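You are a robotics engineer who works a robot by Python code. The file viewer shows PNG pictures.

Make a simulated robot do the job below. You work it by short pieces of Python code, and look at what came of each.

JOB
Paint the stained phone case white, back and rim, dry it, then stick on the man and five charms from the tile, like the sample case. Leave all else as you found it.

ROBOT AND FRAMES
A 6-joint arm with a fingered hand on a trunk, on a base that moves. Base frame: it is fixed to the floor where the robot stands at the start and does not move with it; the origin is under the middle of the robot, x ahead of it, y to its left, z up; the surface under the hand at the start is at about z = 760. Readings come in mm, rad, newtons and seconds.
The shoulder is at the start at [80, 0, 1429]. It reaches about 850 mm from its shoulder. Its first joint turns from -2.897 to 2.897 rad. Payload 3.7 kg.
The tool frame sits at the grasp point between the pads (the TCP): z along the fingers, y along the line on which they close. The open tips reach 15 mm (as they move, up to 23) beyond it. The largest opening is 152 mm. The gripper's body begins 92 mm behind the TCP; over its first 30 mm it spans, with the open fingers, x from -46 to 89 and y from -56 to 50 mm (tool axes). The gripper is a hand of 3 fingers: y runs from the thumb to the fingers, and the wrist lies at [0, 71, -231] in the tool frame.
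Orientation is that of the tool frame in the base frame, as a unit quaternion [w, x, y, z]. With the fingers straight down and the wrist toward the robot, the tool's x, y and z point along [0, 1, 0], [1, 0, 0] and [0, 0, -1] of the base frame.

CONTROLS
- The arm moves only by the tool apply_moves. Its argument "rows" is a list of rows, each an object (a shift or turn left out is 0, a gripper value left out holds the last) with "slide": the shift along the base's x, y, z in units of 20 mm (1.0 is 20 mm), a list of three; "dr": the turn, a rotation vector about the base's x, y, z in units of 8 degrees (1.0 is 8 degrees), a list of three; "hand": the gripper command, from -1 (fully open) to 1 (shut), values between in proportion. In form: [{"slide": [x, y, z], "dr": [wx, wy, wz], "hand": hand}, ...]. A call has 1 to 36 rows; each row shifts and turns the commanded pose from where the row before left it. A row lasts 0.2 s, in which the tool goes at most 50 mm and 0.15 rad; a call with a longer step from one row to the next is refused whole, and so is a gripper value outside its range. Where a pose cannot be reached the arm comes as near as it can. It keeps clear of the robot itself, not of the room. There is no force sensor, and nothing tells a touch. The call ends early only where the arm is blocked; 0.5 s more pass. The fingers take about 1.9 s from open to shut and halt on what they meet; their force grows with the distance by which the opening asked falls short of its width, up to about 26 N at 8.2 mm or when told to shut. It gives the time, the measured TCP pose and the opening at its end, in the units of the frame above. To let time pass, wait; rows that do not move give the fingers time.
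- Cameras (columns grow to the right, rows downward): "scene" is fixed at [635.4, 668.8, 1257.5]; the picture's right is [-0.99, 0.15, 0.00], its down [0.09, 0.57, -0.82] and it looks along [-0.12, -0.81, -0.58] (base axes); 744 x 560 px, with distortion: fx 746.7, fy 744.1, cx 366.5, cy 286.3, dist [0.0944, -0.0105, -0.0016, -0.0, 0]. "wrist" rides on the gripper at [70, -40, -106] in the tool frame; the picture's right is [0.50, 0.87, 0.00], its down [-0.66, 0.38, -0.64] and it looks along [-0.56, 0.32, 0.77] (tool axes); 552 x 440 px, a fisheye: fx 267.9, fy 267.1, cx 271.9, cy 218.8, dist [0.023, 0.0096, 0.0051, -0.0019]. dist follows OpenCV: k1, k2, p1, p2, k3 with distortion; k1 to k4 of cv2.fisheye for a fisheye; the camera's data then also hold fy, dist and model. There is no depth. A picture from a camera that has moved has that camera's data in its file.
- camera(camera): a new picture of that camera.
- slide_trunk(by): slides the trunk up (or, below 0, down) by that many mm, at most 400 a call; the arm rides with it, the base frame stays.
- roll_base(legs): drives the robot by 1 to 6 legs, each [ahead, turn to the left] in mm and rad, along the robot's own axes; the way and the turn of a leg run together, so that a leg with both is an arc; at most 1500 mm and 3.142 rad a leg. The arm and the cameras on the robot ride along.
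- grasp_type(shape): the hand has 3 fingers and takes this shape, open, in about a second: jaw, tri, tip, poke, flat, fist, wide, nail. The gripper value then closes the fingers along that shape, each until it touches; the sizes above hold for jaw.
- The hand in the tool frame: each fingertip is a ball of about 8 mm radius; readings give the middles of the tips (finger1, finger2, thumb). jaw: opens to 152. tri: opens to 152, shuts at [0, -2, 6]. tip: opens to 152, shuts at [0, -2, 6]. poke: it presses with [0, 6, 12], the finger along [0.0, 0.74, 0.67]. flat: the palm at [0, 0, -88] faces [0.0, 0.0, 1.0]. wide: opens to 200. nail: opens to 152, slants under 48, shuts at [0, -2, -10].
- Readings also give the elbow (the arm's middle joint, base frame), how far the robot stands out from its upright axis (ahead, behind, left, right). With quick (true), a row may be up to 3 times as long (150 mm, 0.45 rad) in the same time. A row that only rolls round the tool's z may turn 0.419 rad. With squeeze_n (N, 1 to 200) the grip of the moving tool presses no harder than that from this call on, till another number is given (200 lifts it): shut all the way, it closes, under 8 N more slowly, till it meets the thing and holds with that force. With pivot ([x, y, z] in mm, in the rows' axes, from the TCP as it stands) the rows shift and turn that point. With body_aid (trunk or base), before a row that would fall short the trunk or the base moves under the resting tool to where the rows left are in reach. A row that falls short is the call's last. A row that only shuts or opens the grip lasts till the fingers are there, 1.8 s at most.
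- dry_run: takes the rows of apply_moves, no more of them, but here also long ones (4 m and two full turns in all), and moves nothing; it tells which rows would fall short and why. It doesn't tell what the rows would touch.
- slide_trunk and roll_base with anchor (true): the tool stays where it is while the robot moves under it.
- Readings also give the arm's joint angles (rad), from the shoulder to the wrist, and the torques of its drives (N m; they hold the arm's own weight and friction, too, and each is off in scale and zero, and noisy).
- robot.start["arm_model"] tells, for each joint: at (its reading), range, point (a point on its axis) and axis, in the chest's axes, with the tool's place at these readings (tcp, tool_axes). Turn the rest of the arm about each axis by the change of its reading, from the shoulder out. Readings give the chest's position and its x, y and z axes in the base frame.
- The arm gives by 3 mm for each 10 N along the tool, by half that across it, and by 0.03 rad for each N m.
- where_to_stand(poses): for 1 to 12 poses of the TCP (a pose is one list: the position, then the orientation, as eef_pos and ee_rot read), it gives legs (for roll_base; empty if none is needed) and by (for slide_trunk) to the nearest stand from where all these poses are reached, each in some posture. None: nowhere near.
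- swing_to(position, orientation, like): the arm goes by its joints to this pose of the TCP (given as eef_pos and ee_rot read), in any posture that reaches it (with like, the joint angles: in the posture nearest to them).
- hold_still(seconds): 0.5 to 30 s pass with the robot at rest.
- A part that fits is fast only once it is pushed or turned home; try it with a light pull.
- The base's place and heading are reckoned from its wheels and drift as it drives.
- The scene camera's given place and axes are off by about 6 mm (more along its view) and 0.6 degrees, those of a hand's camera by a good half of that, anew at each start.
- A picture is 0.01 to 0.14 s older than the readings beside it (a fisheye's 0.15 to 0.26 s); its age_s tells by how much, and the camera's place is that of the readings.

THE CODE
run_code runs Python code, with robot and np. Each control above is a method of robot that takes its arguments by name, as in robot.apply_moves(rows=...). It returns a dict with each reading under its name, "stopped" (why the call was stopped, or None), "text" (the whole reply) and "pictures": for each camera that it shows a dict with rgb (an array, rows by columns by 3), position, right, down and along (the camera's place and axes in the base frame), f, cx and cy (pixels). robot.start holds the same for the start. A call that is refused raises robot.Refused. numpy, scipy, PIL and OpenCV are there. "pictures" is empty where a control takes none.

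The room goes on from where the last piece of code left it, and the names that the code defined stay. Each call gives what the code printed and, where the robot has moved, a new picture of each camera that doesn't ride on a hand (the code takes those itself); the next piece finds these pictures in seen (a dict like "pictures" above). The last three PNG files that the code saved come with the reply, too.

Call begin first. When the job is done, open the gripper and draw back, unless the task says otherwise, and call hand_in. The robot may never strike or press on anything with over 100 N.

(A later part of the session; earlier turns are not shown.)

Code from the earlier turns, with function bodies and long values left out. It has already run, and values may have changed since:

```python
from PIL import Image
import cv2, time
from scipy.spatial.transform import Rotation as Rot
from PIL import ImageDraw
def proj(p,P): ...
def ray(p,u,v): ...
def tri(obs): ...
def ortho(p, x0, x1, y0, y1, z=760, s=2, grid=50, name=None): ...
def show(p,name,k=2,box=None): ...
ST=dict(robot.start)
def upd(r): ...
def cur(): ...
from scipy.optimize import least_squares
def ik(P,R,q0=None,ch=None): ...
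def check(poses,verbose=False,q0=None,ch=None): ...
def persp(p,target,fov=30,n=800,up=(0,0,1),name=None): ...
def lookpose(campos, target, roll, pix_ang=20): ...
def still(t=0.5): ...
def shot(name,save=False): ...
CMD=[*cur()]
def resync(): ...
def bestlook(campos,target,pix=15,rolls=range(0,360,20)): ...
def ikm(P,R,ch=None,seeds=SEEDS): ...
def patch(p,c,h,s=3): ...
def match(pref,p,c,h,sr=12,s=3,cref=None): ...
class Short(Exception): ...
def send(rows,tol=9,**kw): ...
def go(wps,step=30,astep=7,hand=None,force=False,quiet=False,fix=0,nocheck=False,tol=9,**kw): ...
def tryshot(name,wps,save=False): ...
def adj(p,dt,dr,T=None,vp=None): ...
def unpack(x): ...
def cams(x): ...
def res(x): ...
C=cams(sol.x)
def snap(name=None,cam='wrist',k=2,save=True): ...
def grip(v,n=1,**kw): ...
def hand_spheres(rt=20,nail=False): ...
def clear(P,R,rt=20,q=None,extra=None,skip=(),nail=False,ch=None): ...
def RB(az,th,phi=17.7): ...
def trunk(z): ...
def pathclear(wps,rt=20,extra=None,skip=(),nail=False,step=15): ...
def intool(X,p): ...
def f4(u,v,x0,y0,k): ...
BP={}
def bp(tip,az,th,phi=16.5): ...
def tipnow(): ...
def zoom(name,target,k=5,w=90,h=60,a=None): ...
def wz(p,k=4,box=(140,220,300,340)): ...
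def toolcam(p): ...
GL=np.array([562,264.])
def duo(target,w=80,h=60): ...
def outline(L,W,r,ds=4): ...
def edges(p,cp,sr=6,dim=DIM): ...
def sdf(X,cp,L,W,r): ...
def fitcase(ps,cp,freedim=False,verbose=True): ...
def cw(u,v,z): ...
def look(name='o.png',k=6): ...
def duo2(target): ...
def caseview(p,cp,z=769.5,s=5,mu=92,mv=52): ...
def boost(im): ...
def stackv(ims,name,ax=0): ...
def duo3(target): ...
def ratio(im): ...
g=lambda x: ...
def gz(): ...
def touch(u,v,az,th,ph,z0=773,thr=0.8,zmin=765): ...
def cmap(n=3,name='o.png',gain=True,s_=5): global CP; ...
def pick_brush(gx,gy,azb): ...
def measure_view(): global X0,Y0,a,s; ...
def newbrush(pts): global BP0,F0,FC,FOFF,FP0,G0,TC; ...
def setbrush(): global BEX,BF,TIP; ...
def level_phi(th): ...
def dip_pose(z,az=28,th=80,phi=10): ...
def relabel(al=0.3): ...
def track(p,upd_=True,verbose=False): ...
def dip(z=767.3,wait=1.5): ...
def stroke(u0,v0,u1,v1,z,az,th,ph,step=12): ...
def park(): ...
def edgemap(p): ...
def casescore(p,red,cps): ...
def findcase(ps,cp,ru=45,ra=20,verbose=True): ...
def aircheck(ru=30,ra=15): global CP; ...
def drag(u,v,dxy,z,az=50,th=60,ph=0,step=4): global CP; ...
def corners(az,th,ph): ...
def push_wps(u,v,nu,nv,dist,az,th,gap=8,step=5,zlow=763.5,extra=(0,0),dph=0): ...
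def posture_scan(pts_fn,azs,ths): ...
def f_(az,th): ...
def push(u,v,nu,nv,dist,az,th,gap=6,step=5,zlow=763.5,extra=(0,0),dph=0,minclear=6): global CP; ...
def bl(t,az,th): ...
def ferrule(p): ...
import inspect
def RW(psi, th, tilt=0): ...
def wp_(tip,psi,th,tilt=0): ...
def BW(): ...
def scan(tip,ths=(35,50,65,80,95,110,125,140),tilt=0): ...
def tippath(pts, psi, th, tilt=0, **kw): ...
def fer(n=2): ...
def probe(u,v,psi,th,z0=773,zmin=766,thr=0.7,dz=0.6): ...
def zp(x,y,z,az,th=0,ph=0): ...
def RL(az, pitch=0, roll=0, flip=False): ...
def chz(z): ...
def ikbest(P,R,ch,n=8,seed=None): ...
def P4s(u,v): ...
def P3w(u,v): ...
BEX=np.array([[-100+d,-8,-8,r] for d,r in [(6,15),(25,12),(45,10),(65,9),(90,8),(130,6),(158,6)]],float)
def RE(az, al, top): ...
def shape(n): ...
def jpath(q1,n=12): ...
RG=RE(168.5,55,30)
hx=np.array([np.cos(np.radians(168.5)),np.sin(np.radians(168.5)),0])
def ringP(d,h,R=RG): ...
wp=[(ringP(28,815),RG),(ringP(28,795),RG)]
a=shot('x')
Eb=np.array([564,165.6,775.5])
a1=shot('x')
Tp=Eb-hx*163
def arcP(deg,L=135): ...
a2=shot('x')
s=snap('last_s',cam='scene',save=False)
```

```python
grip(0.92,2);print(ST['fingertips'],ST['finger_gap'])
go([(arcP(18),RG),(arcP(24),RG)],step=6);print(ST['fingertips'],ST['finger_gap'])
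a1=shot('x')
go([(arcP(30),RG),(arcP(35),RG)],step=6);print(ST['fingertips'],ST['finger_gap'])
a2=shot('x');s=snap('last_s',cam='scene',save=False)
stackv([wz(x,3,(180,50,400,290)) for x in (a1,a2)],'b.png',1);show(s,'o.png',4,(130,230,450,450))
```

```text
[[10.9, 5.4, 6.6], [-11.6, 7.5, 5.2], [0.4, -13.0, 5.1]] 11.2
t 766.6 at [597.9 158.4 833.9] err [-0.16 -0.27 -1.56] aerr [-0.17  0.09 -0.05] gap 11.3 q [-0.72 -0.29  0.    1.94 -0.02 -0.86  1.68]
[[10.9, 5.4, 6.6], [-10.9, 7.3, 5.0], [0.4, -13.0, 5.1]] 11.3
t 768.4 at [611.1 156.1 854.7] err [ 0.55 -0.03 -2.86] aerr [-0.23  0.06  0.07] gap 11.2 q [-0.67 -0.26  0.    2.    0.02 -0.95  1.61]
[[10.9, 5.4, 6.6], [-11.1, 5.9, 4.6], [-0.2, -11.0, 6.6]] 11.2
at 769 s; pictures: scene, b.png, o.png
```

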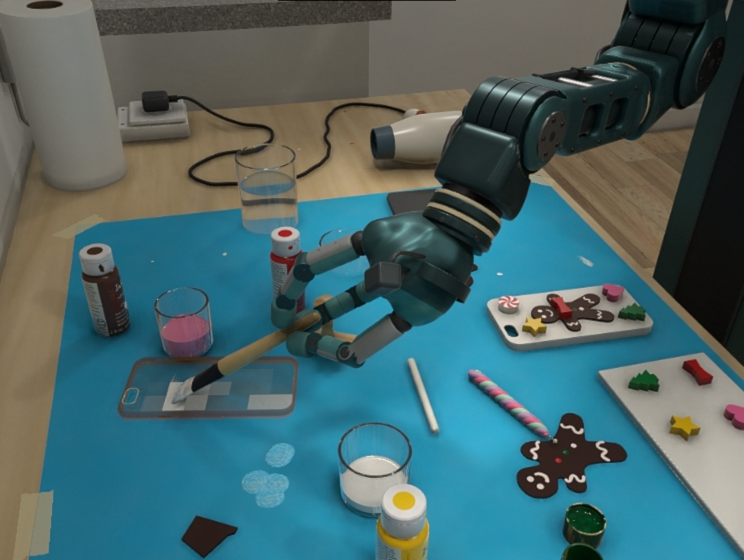

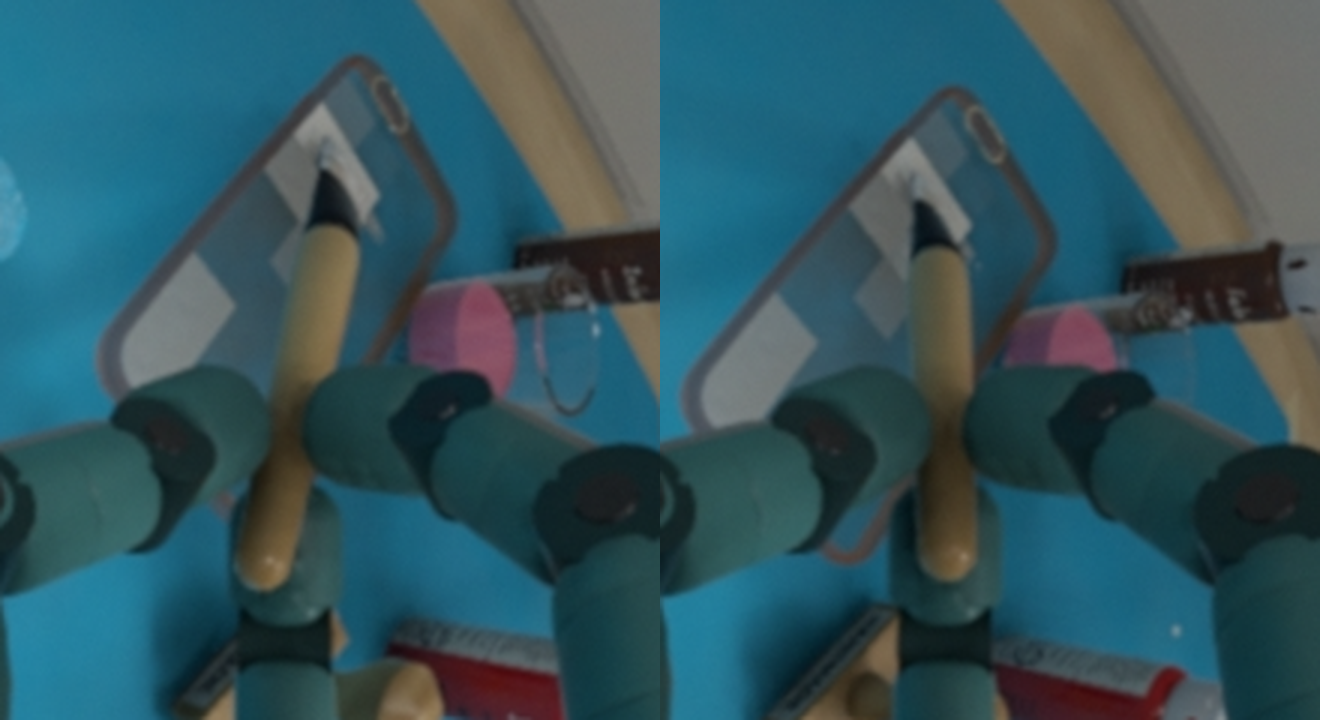

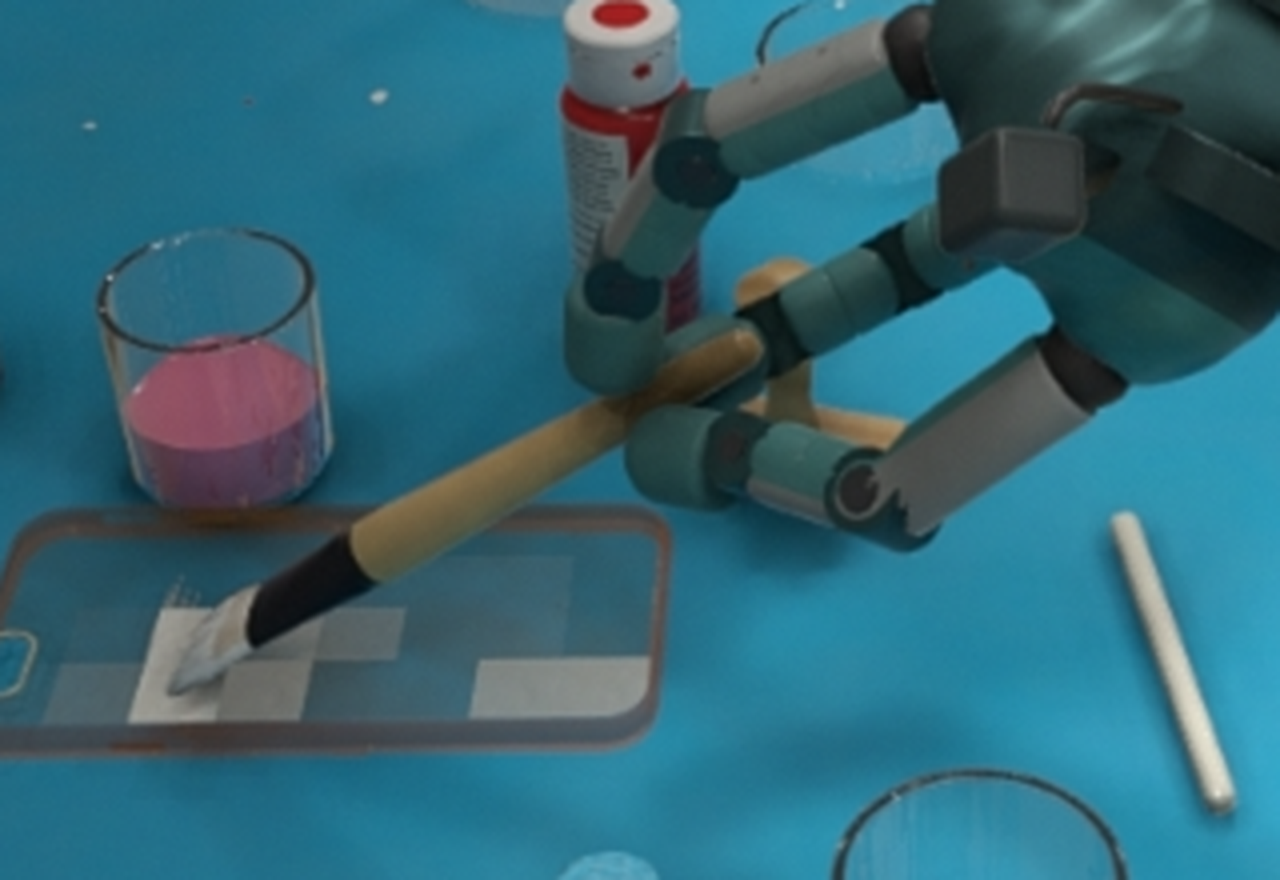

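```python
grip(0.95,3,squeeze_n=12);print(ST['fingertips'],ST['finger_gap'])
go([(CMD[0]+[0,10,25],RG)],step=8);print(ST['fingertips'],ST['finger_gap'])
go([(CMD[0]+[0,45,15],RG)],step=15)
a=shot('bm');s=snap('bms',cam='scene',save=False)
show(a,'b.png',6,(200,70,360,270));show(s,'o.png',5,(140,250,400,450))
```

```text
[[9.4, 6.0, 4.0], [-9.8, 6.3, 5.0], [-0.1, -10.9, 5.3]] 9.8
t 771.3 at [609.4 165.9 880.1] err [-1.15 -0.23 -2.46] aerr [-0.13  0.17 -0.17] gap 10.3 q [-0.71 -0.24  0.    2.08 -0.01 -1.05  1.66]
[[9.7, 4.5, 3.9], [-9.8, 6.3, 5.0], [-0.1, -10.9, 5.3]] 10.3
t 772.6 at [609.6 210.6 896.1] err [-0.95 -0.53 -1.46] aerr [-0.18  0.04 -0.03] gap 10.3 q [-0.85 -0.14  0.    2.04 -0.12 -1.13  1.81]
at 773 s; pictures: scene, b.png, o.png
```

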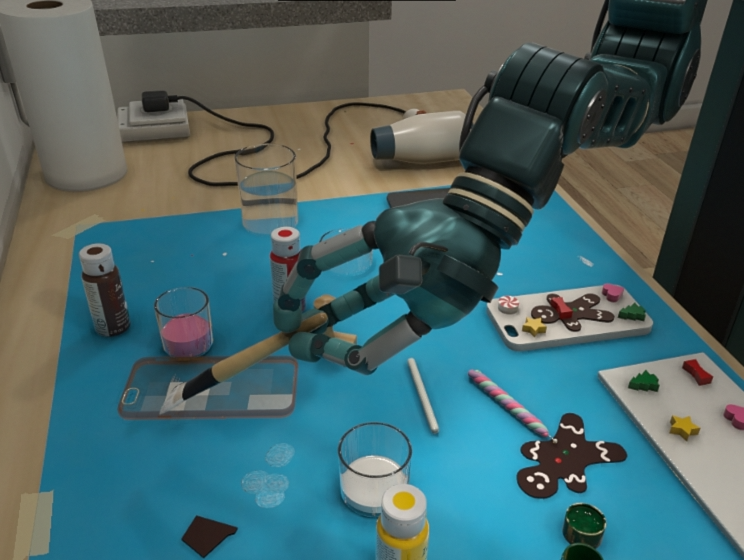

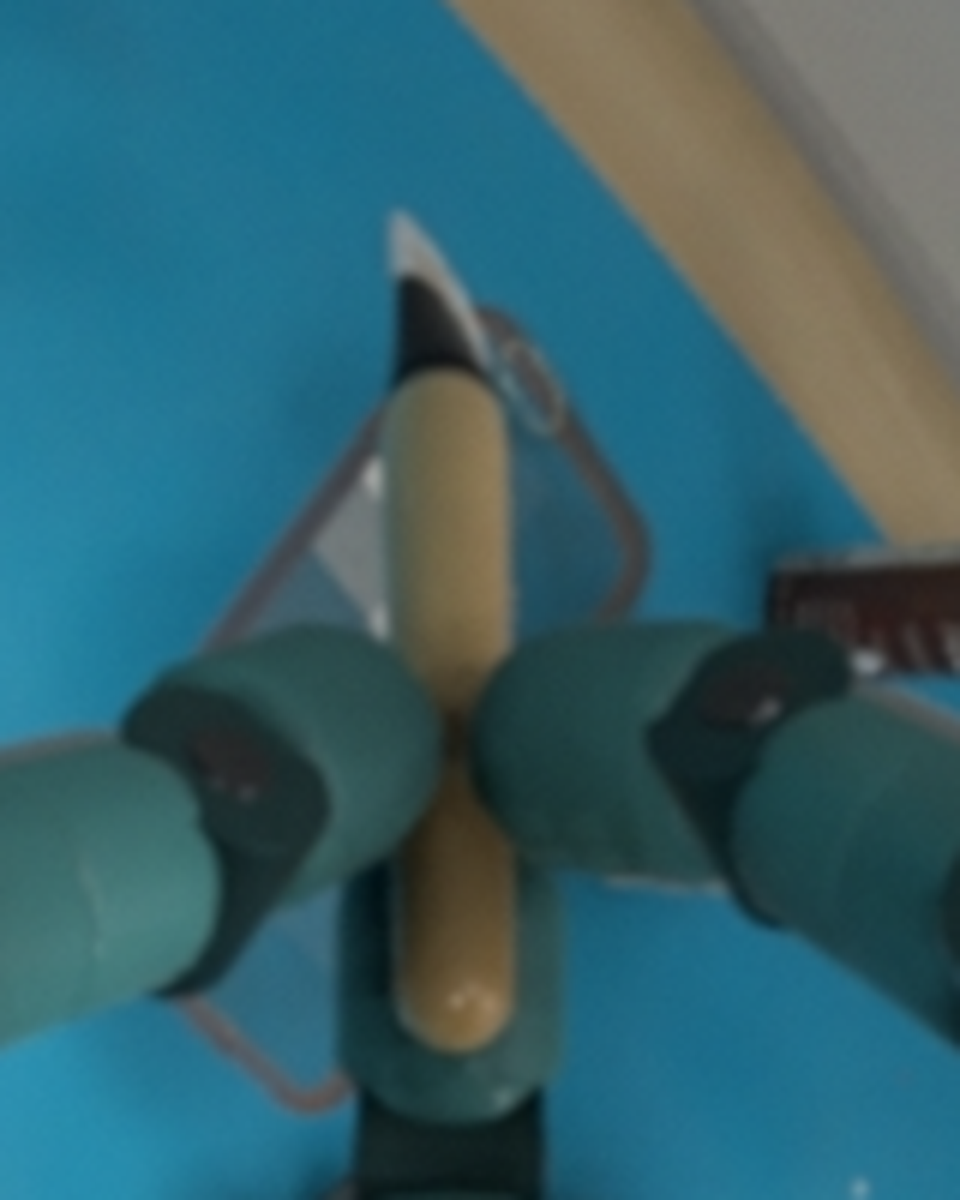

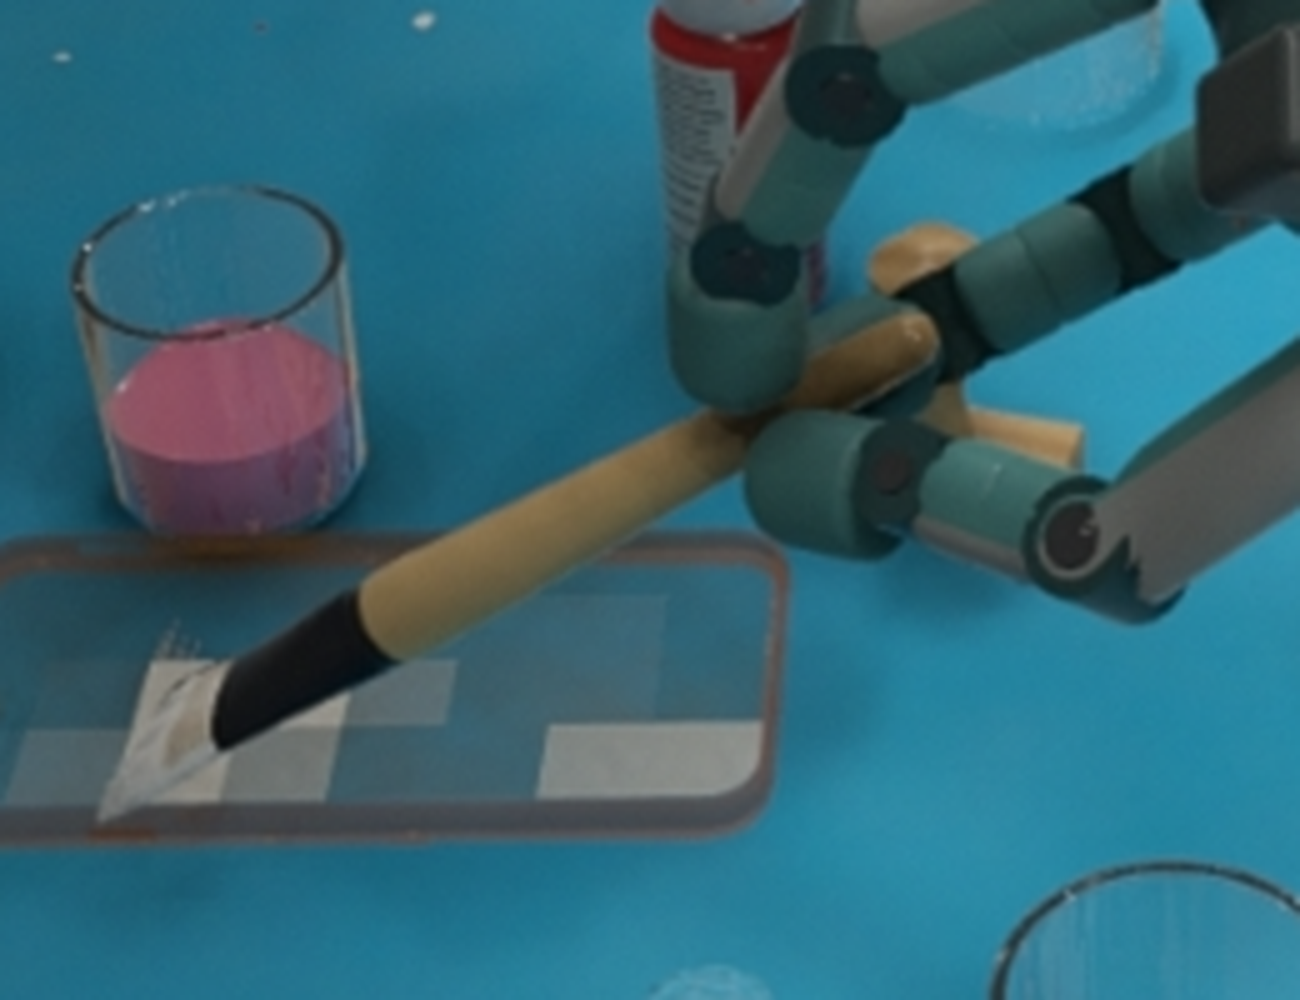

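```python
for nm,(su,sv),(wu,wv) in [('end',(932,325),(457,1035)),('long',(100,822),(398,208)),('short',(170,683),(497,380))]:
    X,e=tri([(s,*f4(su,sv,140,250,5)),(a,*f4(wu,wv,200,70,6))]);BP[nm]=intool(X,a);print(nm,BP[nm],e)
TIP=(BP['short']+BP['long'])/2;print(TIP,np.linalg.norm(TIP-BP['end']),np.linalg.norm(BP['short']-BP['long']),BP['long']-BP['short'])
```

```text
end [ -0.96   0.04 -20.37] [array([0.3, 0.2]), array([ 0.6, -0.3])]
long [  9.35 -15.38 145.23] [array([-0. , -0.2]), array([-0.2, -0.1])]
short [ -7.68  12.66 142.68] [array([-0.2, -0.6]), array([-0.6, -0.1])]
[  0.83  -1.36 143.96] 164.34472577090017 32.90609010981473 [ 17.02 -28.05   2.54]
at 773 s; pictures: none, as the robot has not moved
```

```python
wd=np.array([0.52,-0.856,0]);BP['short']=BP['long']-27.3*wd-[0,0,8.3]
setbrush();print(TIP,BW())
def scan2(tip,zc,ths=(90,105,120,135,150)):
  q0=np.array(ST['joint angles'])
  for th in ths:
    out=[]
    for psi in range(0,360,20):
        P,R=wp_(tip,psi,th)
        q,e=ik(P,R,q0,chz(zc))
        if e>0.5:
            for k in range(3):
                q,e=ik(P,R,q0+np.random.randn(7)*[.3,.2,0,.3,.5,.4,1.5],chz(zc))
                if e<0.5: break
        c=clear(P,R,12,q,BEX,ch=chz(zc))
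        if e<0.5: out.append('%d:%d(%s) j4 %.1f j5 %.1f j6 %.1f j7 %.1f'%(psi,c[0],c[1],q[3],q[4],q[5],q[6]))
    print(zc,th,'\n  '+'\n  '.join(out))
scan2((715,170,769),1346,(60,75,90,105,120,135,150))
```

```text
[  2.25  -3.7  141.08] [[ 0.15  0.5  -0.86]
 [-0.25 -0.82 -0.52]
 [-0.96  0.29  0.01]]
1346 60 
  0:47(red) j4 1.9 j5 0.9 j6 -1.0 j7 2.5
  20:38(pinkg) j4 1.6 j5 1.2 j6 -1.3 j7 2.2
  40:35(pinkg) j4 1.1 j5 1.2 j6 -1.6 j7 2.0
  260:71(whiteg) j4 1.1 j5 -1.2 j6 -2.0 j7 -1.1
  280:75(whiteg) j4 1.6 j5 -1.3 j6 -1.8 j7 -1.4
  300:75(pinkg) j4 1.9 j5 -1.2 j6 -1.4 j7 -1.6
1346 75 
  0:64(pinkg) j4 2.0 j5 0.4 j6 -1.0 j7 2.8
  20:57(pinkg) j4 1.9 j5 0.8 j6 -1.3 j7 2.4
  40:52(pinkg) j4 1.6 j5 1.0 j6 -1.5 j7 2.1
  60:51(pinkg) j4 1.2 j5 1.1 j6 -1.8 j7 1.8
  80:54(pinkg) j4 0.6 j5 1.0 j6 -1.9 j7 1.3
  260:82(pinkg) j4 1.0 j5 -1.1 j6 -2.0 j7 -1.3
  300:77(pinkg) j4 1.8 j5 -1.0 j6 -1.5 j7 -2.0
  320:74(pinkg) j4 2.0 j5 -0.8 j6 -1.2 j7 -2.3
1346 90 
  0:73(pinkg) j4 2.0 j5 -0.0 j6 -1.1 j7 3.0
  20:71(pinkg) j4 2.0 j5 0.4 j6 -1.2 j7 2.5
  40:66(pinkg) j4 1.9 j5 0.8 j6 -1.5 j7 2.1
  60:61(pinkg) j4 1.7 j5 1.0 j6 -1.7 j7 1.8
  80:57(pinkg) j4 1.4 j5 1.0 j6 -1.9 j7 1.5
  260:80(pinkg) j4 0.4 j5 -0.9 j6 -1.8 j7 -1.3
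  280:81(pinkg) j4 1.1 j5 -1.0 j6 -1.8 j7 -1.8
  300:80(pinkg) j4 1.4 j5 -0.9 j6 -1.6 j7 -2.1
1346 105 
  20:77(pinkg) j4 2.0 j5 0.0 j6 -1.2 j7 2.6
  40:73(pinkg) j4 2.0 j5 0.5 j6 -1.3 j7 2.1
  60:70(pinkg) j4 2.0 j5 0.8 j6 -1.6 j7 1.7
  80:62(pinkg) j4 1.8 j5 0.9 j6 -1.9 j7 1.4
1346 120 
  20:72(whiteg) j4 1.8 j5 -0.3 j6 -1.2 j7 2.7
  40:78(pinkg) j4 2.0 j5 0.1 j6 -1.2 j7 2.2
  60:73(pinkg) j4 2.1 j5 0.5 j6 -1.3 j7 1.7
  80:61(stamp) j4 2.0 j5 0.8 j6 -1.7 j7 1.2
  100:49(red) j4 1.8 j5 0.9 j6 -2.0 j7 0.9
1346 135 
  20:39(yellow) j4 1.5 j5 -0.7 j6 -1.2 j7 2.9
  40:48(whiteg) j4 1.9 j5 -0.4 j6 -1.0 j7 2.4
  60:58(whiteg) j4 2.0 j5 0.2 j6 -1.0 j7 1.7
  80:33(stamp) j4 2.1 j5 0.7 j6 -1.3 j7 1.0
  100:27(red) j4 1.9 j5 0.9 j6 -1.8 j7 0.5
1346 150 
  40:11(whiteg) j4 1.5 j5 -0.8 j6 -1.0 j7 2.7
  60:17(whiteg) j4 1.8 j5 -0.4 j6 -0.7 j7 2.1
  80:12(stamp) j4 1.9 j5 0.7 j6 -0.8 j7 0.7
  100:-2(stamp) j4 1.8 j5 1.0 j6 -1.5 j7 0.1
  120:-24(red) j4 1.5 j5 0.9 j6 -2.0 j7 -0.2
at 773 s; pictures: none, as the robot has not moved
```

```python
def bfeat(p):
    im=cv2.GaussianBlur(p['rgb'].astype(np.float32),(0,0),0.6)
    y=(im[...,0]+im[...,1]*0.5-im[...,2]*1.5)/(im.sum(2)+60)
    m=np.clip((y-0.02)/0.08,0,1)
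    sub=m[110:175,245:305]
    rs=sub.sum(1);full=np.median(rs[-25:-5]);i=np.argmax(rs>full*0.6)
    top=110+i+6-rs[max(i-8,0):i+6].sum()/rs[i+5:i+9].mean()
    xs=(sub[i+5:i+18]*np.arange(245,305)).sum()/sub[i+5:i+18].sum()
    sub=m[215:300,255:298];rs=sub.sum(1);full=np.median(rs[3:12]);j=np.where(rs>full*0.5)[0].max()
    bot=215+j-6+rs[j-6:j+8].sum()/rs[j-10:j-6].mean();xe=(sub[j-12:j-3]*np.arange(255,298)).sum()/sub[j-12:j-3].sum()
    return np.array([xs,top,xe,bot])
FB0=bfeat(a);print(FB0,[bfeat(snap())-FB0 for i in range(3)])
TC=toolcam(a);BP0={k:v.copy() for k,v in BP.items()};RING=np.array([0,0,5.]);AX0=(BP0['end']-RING)/np.linalg.norm(BP0['end']-RING)
AX0=np.array([-0.012,0.02,-1.]);AX0/=np.linalg.norm(AX0)
def bmodel(x):
    Rr=Rot.from_rotvec([x[0],x[1],0]).as_matrix();f=lambda v:RING+Rr@(v-RING+AX0*x[2])
    return f,np.r_[proj(TC,f(RING-AX0*92)),proj(TC,f(RING+AX0*25))]
def track(p,upd_=True,verbose=False):
    F=bfeat(p);m0=bmodel([0,0,0])[1]
    r=least_squares(lambda x:(bmodel(x)[1]-m0-(F-FB0))*[1,1,0.3,1],[0,0,0.],x_scale=[.01,.01,1])
    f=bmodel(r.x)[0];new={k:f(v) for k,v in BP0.items()};d=(new['short']+new['long'])/2-TIP
    if verbose: print('feat',F-FB0,'tip moved',d,'slide in',r.x[2])
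    if upd_:
        if np.linalg.norm(d)>15 or np.abs(r.fun).max()>3: raise Exception('brush moved %s %s'%(d,r.fun))
        BP.update(new);setbrush()
    return d
def defl(n=2): return np.mean([track(snap(),False) for i in range(n)],0)
GAPMIN=6
upd(robot.slide_trunk(by=75.0));resync()
for psi,th in [(20,90),(40,90),(60,90),(20,100),(40,100)]:
    ax=RW(psi,th)@BW().T@BF[:,0];tip=np.r_[np.array(GL[:2])-ax[:2]/ax[2]*17,767]
    for z in [767,835]:
        P,R=wp_(np.r_[tip[:2],z],psi,th);print(psi,th,z,ax,ik(P,R),clear(P,R,12,None,BEX,skip=('whiteg',)))
```

```text
[275.43 133.65 276.15 242.78] [array([-0.04, -0.05,  0.04, -0.03]), array([-0.05,  0.01,  0.04,  0.01]), array([ 0.  , -0.13,  0.03, -0.02])]
20 90 767 [-0.3  -0.11  0.95] (array([-0.82, -0.2 ,  0.  ,  2.  , -0.03, -0.83,  3.  ]), np.float64(4.589643866240916)) (np.float64(57.8), 'yellow', 22)
20 90 835 [-0.3  -0.11  0.95] (array([-0.83, -0.16,  0.  ,  2.22, -0.03, -1.1 ,  3.  ]), np.float64(3.693520934766915)) (np.float64(57.8), 'yellow', 22)
40 90 767 [-0.24 -0.21  0.95] (array([-0.59, -0.2 ,  0.  ,  1.99,  0.53, -0.97,  2.32]), np.float64(1.9746705991458327e-13)) (np.float64(58.5), 'yellow', 22)
40 90 835 [-0.24 -0.21  0.95] (array([-0.59, -0.15,  0.  ,  2.21,  0.46, -1.21,  2.47]), np.float64(4.3105849180698795e-13)) (np.float64(58.5), 'yellow', 22)
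60 90 767 [-0.16 -0.28  0.95] (array([-0.4 , -0.1 ,  0.  ,  1.9 ,  0.84, -1.32,  1.88]), np.float64(1.7875029942873522e-13)) (np.float64(59.0), 'yellow', 22)
60 90 835 [-0.16 -0.28  0.95] (array([-0.4 , -0.05,  0.  ,  2.11,  0.81, -1.5 ,  2.07]), np.float64(2.2774483428723533e-11)) (np.float64(59.0), 'yellow', 22)
20 100 767 [-0.36  0.05  0.93] (array([-0.94, -0.12,  0.  ,  1.94, -0.16, -0.96,  3.  ]), np.float64(21.457911747322033)) (np.float64(56.7), 'yellow', 22)
20 100 835 [-0.36  0.05  0.93] (array([-0.97, -0.06,  0.  ,  2.15, -0.21, -1.23,  3.  ]), np.float64(15.228450529030019)) (np.float64(56.7), 'yellow', 22)
40 100 767 [-0.35 -0.08  0.93] (array([-0.83, -0.19,  0.  ,  1.99,  0.16, -0.91,  2.55]), np.float64(3.993384916488279e-12)) (np.float64(57.6), 'yellow', 22)
40 100 835 [-0.35 -0.08  0.93] (array([-0.83, -0.14,  0.  ,  2.22,  0.14, -1.18,  2.6 ]), np.float64(1.314309576800945e-12)) (np.float64(57.6), 'yellow', 22)
at 775 s; pictures: scene
```

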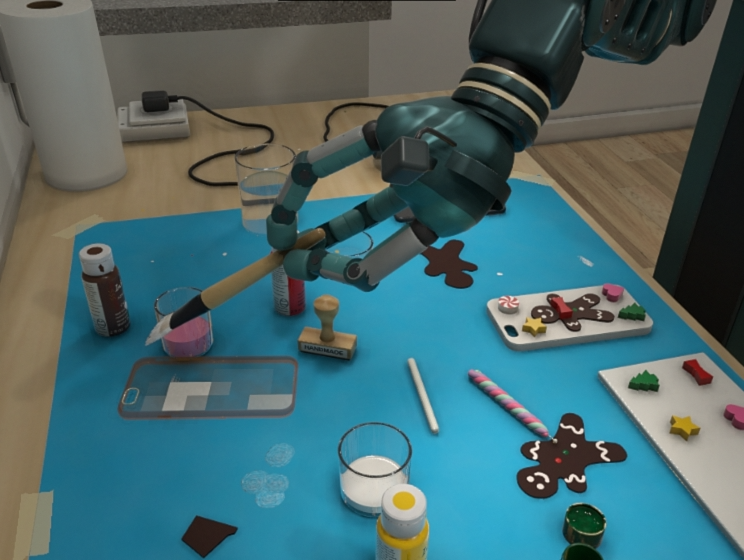

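```python
go([wp_((690,215,860),55,115),wp_((660,240,830),30,90)],step=25)
a=shot('bm');s=snap('bms',cam='scene',save=False);print(track(a,verbose=True))
p,R=cur();u=proj(s,p+R@TIP);X0,Y0=int(u[0])-50,int(u[1])-70
I=Image.fromarray(s['rgb']).crop((X0,Y0,X0+100,Y0+100)).resize((1000,1000),Image.BICUBIC);D=ImageDraw.Draw(I)
for k,c in [('short','red'),('long','lime')]:
    v=(proj(s,p+R@BP[k])-[X0,Y0]+0.5)*10;D.ellipse([v[0]-5,v[1]-5,v[0]+5,v[1]+5],fill=c)
for d in [20,40,60]:
    v=(proj(s,p+R@(TIP+BF[:,0]*d))-[X0,Y0]+0.5)*10;D.ellipse([v[0]-4,v[1]-4,v[0]+4,v[1]+4],fill='yellow')
I.save('o.png');show(a,'b.png',6,(200,70,360,270))
```

```text
t 777.3 at [621.1 215.5 966.3] err [-0.18 -1.34  2.56] aerr [-0.08  0.02  0.21] gap 10.5 q [-0.44  0.01  0.    2.03  0.45 -1.19  2.47]
feat [-2.13  2.63 -0.37 -0.09] tip moved [-3.96 -0.57 -0.53] slide in 0.5203910876278168
[-3.96 -0.57 -0.53]
at 778 s; pictures: scene, o.png, b.png
```

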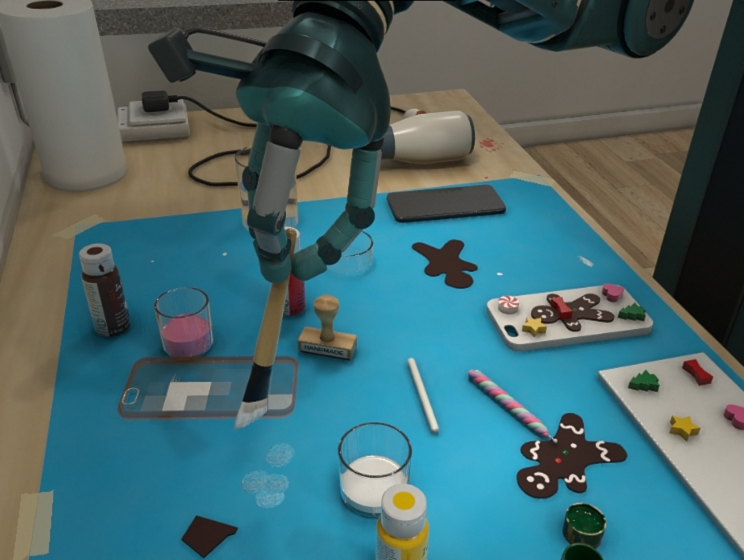

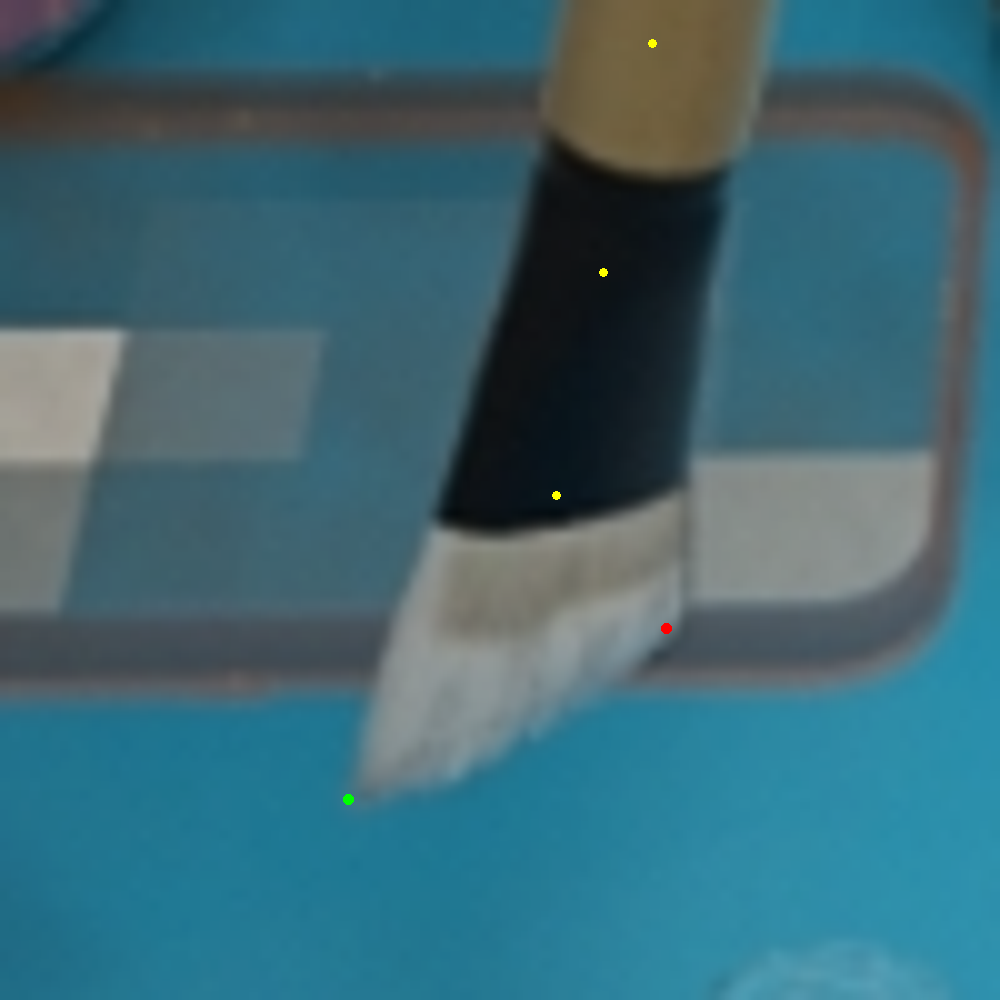

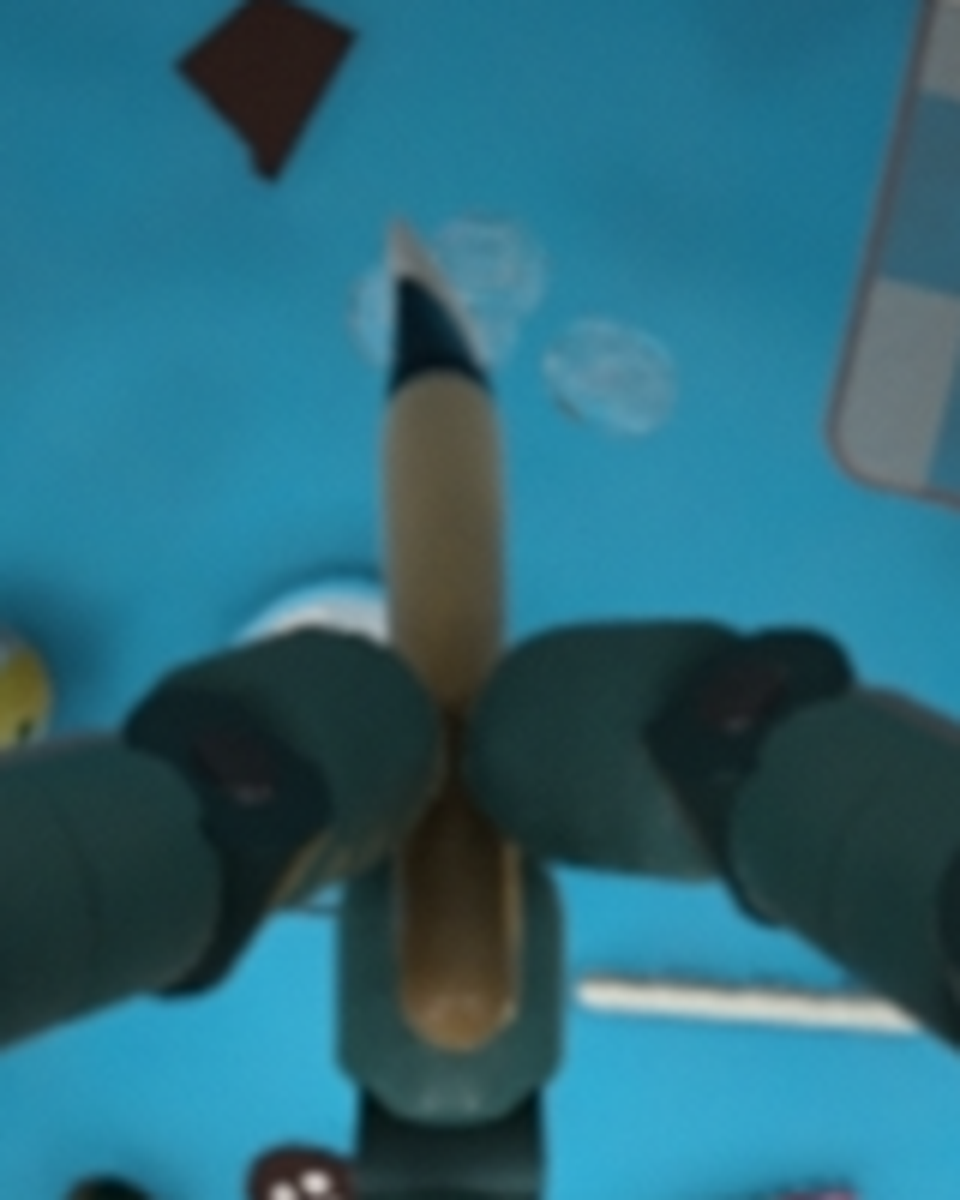

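```python
def subpk(g,lo):
    i=int(np.argmax(g));a_,b_=max(i-2,0),min(i+3,len(g));w=np.clip(g[a_:b_]-0.4*g[i],0,None)
    return lo+(w*np.arange(a_,b_)).sum()/w.sum()
def bfeat(p):
    im=cv2.GaussianBlur(p['rgb'].astype(np.float32),(0,0),0.6);y=im[...,0]-im[...,2]
    pr=y[146:160,245:305].mean(0);g_=np.gradient(pr);c=int(np.argmax(np.convolve(pr,np.ones(15),'same')))
    l=subpk(g_[max(c-18,0):c],245+max(c-18,0));r=subpk(-g_[c:c+18],245+c);xs=(l+r)/2
    pr=im[112:150,int(round(xs))-3:int(round(xs))+4,0].mean(1);g_=np.gradient(pr)
    k=int(np.argmin(pr+0.3*np.arange(len(pr))*(-1)*0));top=subpk(g_[k:],112+k)
    pr=y[226:238,256:297].mean(0);g_=np.gradient(pr);xe=(subpk(g_[:20],256)+subpk(-g_[20:],276))/2
    pr=y[228:300,int(round(xe))-2:int(round(xe))+3].mean(1);bot=subpk(-np.gradient(pr)[:34],228)
    return np.array([xs,top,xe,bot])
print(bfeat(C['bm']),[bfeat(snap())-bfeat(C['bm']) for i in range(3)],bfeat(a2))
X,e=tri([(s,*f4(357,797,X0,Y0,10)),(a,*f4(398,214,200,70,6))]);print(intool(X,a),e,BP['long'])
L_=intool(X,a)
# short corner: on its scene ray, 28.5 from the long corner, near the model
p,R=cur();o=np.array(s['position']);d=ray(s,*f4(683,620,X0,Y0,10));d=np.asarray(d).ravel()[-3:]
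ts=np.linspace(500,750,2501);Q=(o+ts[:,None]*d-p)@R
k=np.argmin(np.linalg.norm(Q-(BP['short']+L_-BP['long']),axis=1));print(Q[k],np.linalg.norm(Q[k]-L_),BP['short'])
```

```text
[273.42 131.82 274.93 244.22] [array([ 0.01,  0.01, -0.  , -0.  ]), array([ 0.01, -0.01,  0.01, -0.01]), array([0.01, 0.05, 0.02, 0.  ])] [273.74 132.38 275.71 242.74]
[  5.37 -14.79 145.44] [array([-0.4,  0. ]), array([-0. ,  0.3])] [  5.26 -15.96 144.85]
[ -9.3    9.27 136.23] 29.642845670403663 [ -8.69   7.44 136.24]
at 778 s; pictures: none, as the robot has not moved
```

```python
T2=toolcam(a)
for k in ['position','right','down','along']: print(k,np.round(np.array(TC[k]),4).tolist(),np.round(np.array(T2[k]),4).tolist())
print(proj(TC,[9.35,-15.38,145.23]),proj(T2,[5.37,-14.79,145.44]),f4(398,208,200,70,6),f4(398,214,200,70,6))
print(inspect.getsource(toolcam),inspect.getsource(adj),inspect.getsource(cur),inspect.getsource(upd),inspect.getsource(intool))
```

```text
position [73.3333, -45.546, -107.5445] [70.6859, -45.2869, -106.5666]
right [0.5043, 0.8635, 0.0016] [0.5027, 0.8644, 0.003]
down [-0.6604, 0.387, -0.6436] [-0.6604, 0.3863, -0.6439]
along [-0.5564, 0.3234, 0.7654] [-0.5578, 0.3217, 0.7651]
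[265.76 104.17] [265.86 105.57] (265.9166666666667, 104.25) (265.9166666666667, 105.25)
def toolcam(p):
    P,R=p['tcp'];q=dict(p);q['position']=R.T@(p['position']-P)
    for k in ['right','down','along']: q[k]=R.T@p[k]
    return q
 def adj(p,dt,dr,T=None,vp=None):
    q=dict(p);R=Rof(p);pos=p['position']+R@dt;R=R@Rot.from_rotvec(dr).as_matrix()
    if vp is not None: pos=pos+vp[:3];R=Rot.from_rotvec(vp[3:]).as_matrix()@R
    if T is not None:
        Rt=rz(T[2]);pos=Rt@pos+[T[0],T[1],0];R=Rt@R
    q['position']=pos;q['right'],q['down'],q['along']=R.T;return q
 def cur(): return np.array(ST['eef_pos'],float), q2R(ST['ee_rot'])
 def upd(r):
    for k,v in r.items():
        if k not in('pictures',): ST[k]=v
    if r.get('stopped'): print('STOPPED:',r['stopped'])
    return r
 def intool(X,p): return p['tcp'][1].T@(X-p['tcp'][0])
at 778 s; pictures: none, as the robot has not moved
```

```python
ws=[v for v in C.values() if isinstance(v,dict) and 'tcp' in v and v['rgb'].shape[1]==552]
tp=np.array([toolcam(v)['position'] for v in ws]);print(len(ws),np.median(tp,0),tp.std(0))
TC=dict(T2);TC['position']=np.median(tp,0)
BP['long']=np.array([7.0,-15.0,145.0]);BP['short']=np.array([-7.3,8.9,136.3]);BP['end']=np.array([-1.5,0,-20.4]);setbrush()
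BP0={k:v.copy() for k,v in BP.items()};FB0=bfeat(a);print(TIP,BW())
def dip_pose(z,psi=45,th=90):
    ax=RW(psi,th)@BW().T@BF[:,0];tip=np.r_[np.array(GL[:2])-ax[:2]/ax[2]*15,z]
    tip[:2]+=ax[:2]/ax[2]*(z-767)*0.25
    return wp_(tip,psi,th)
def dip(z=767.5,wait=1.0):
    t=tipnow()
    if t[2]<825: go([(CMD[0]+[0,0,830-t[2]],None)],step=25,quiet=True)
    go([dip_pose(830)],step=30,quiet=True)
    go([dip_pose(785),(*dip_pose(z),6)],step=15,quiet=True);still(wait)
    d=defl(1)
    go([dip_pose(790),(*dip_pose(830),20)],step=10,quiet=True)
    return d
go([dip_pose(830)],step=25);still();relabel();go([dip_pose(790)],step=10);still();relabel()
a=snap();s=snap(cam='scene');show(a,'b.png',5,(200,50,360,250));show(s,'o.png',6,(300,370,460,530))
```

```text
52 [  72.55  -42.57 -106.64] [1.18 1.28 0.83]
[ -0.15  -3.05 140.65] [[ 0.16  0.49 -0.86]
 [-0.25 -0.82 -0.51]
 [-0.95  0.3  -0.  ]]
t 779.3 at [529.6 231.4 965.3] err [-1.8  -0.11  1.8 ] aerr [ 0.12  0.08 -0.07] gap 9.9 q [-0.54 -0.16  0.    2.21  0.56 -1.25  2.34]
t 781.3 at [533.7 234.4 925.7] err [-0.07  0.52  2.2 ] aerr [-0.11  0.1   0.02] gap 9.9 q [-0.54 -0.18  0.    2.07  0.6  -1.11  2.25]
at 782 s; pictures: scene, b.png, o.png
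```

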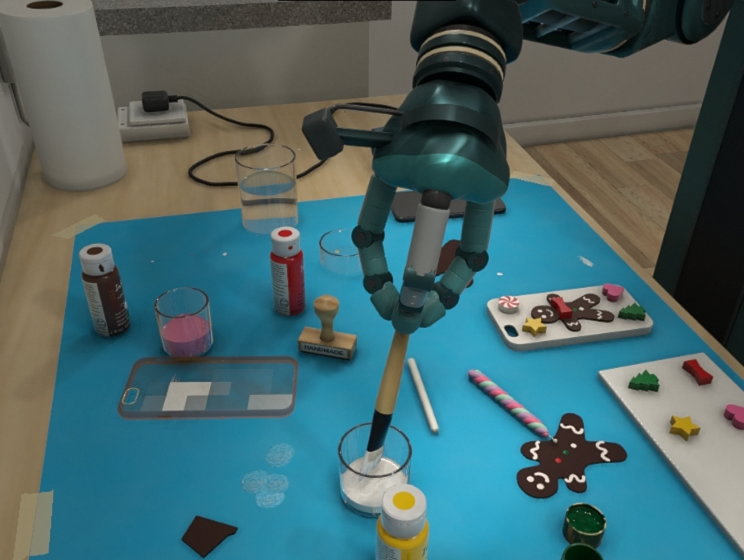

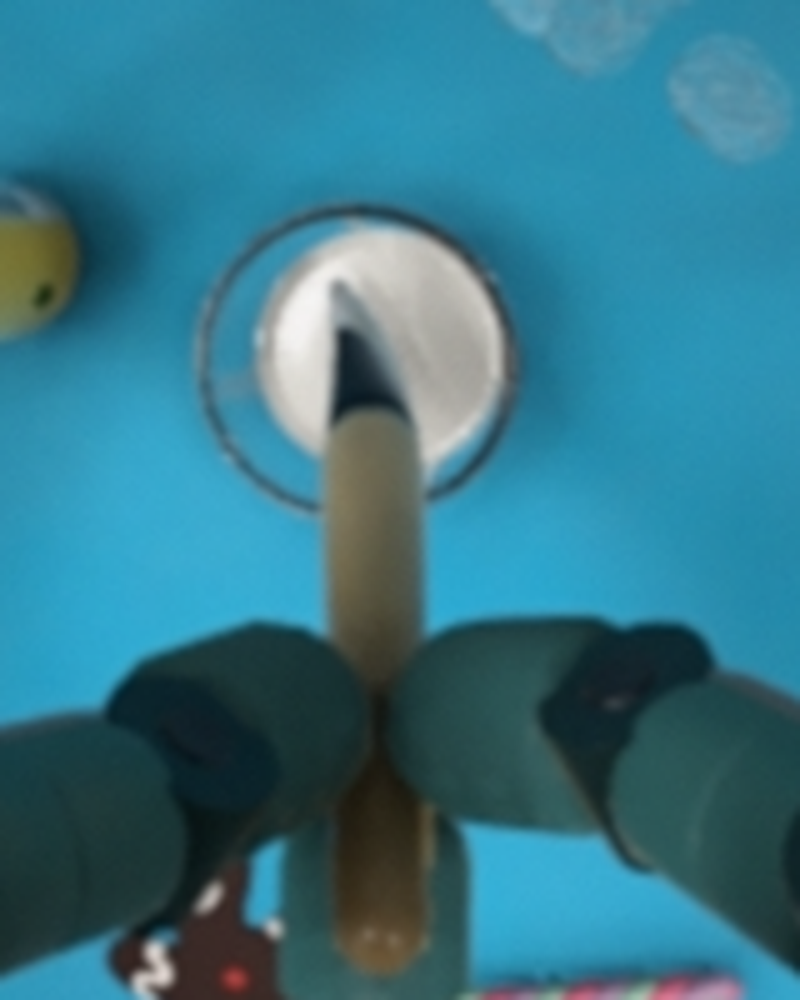

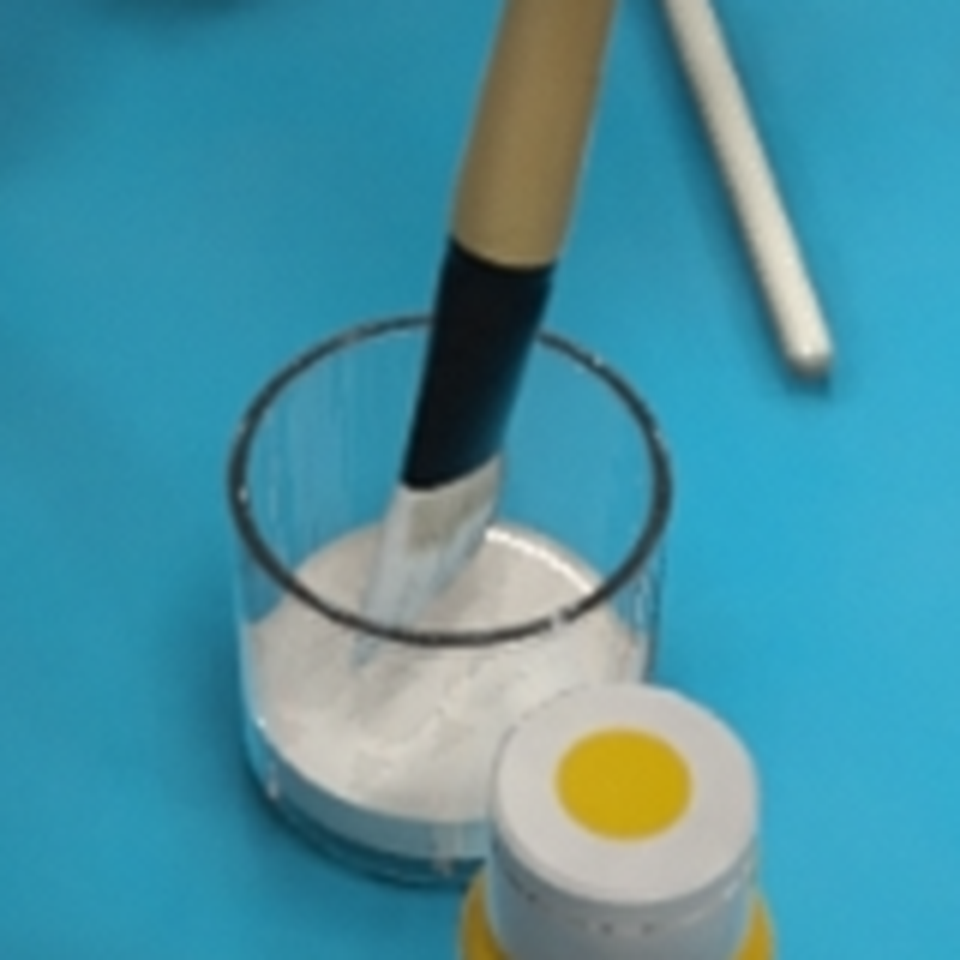

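```python
f0=bfeat(snap())
for z in [772,769,767.5,766,764.5,763]:
    go([dip_pose(z)],step=6,quiet=True);still();f=bfeat(snap());print(z,tipnow(),f-f0,np.array(ST['joint torques']))
    if np.abs(f-f0)[:2].max()>1.0: break
a=snap();s=snap(cam='scene')
go([dip_pose(790),(*dip_pose(830),20)],step=10,quiet=True);still();print(bfeat(snap())-f0)
s2=snap(cam='scene')
crop=lambda x:np.array(Image.fromarray(x['rgb']).crop((325,415,425,525)).resize((600,660),Image.LANCZOS))
stackv([crop(robot.start['pictures']['scene']),crop(s),crop(s2)],'o.png',1)
```

```text
772 [565.5  267.65 772.68] [ 0.03 -0.64 -4.97  0.35] [0.56 3.83 0.27 5.31 0.36 0.73 0.04]
769 [563.44 266.86 768.1 ] [-0.42 -0.57 -4.96  0.26] [0.39 3.62 0.47 5.42 0.43 0.81 0.04]
767.5 [565.54 266.36 768.6 ] [-0.36 -0.95 -4.95  0.45] [0.68 3.34 0.59 5.54 0.4  0.78 0.01]
766 [564.91 267.32 767.95] [-0.18 -1.02 -4.79  0.88] [0.21 2.61 0.53 4.76 0.33 0.68 0.  ]
[-0.05 -0.52 -4.16  0.21]
at 789 s; pictures: scene, o.png
```

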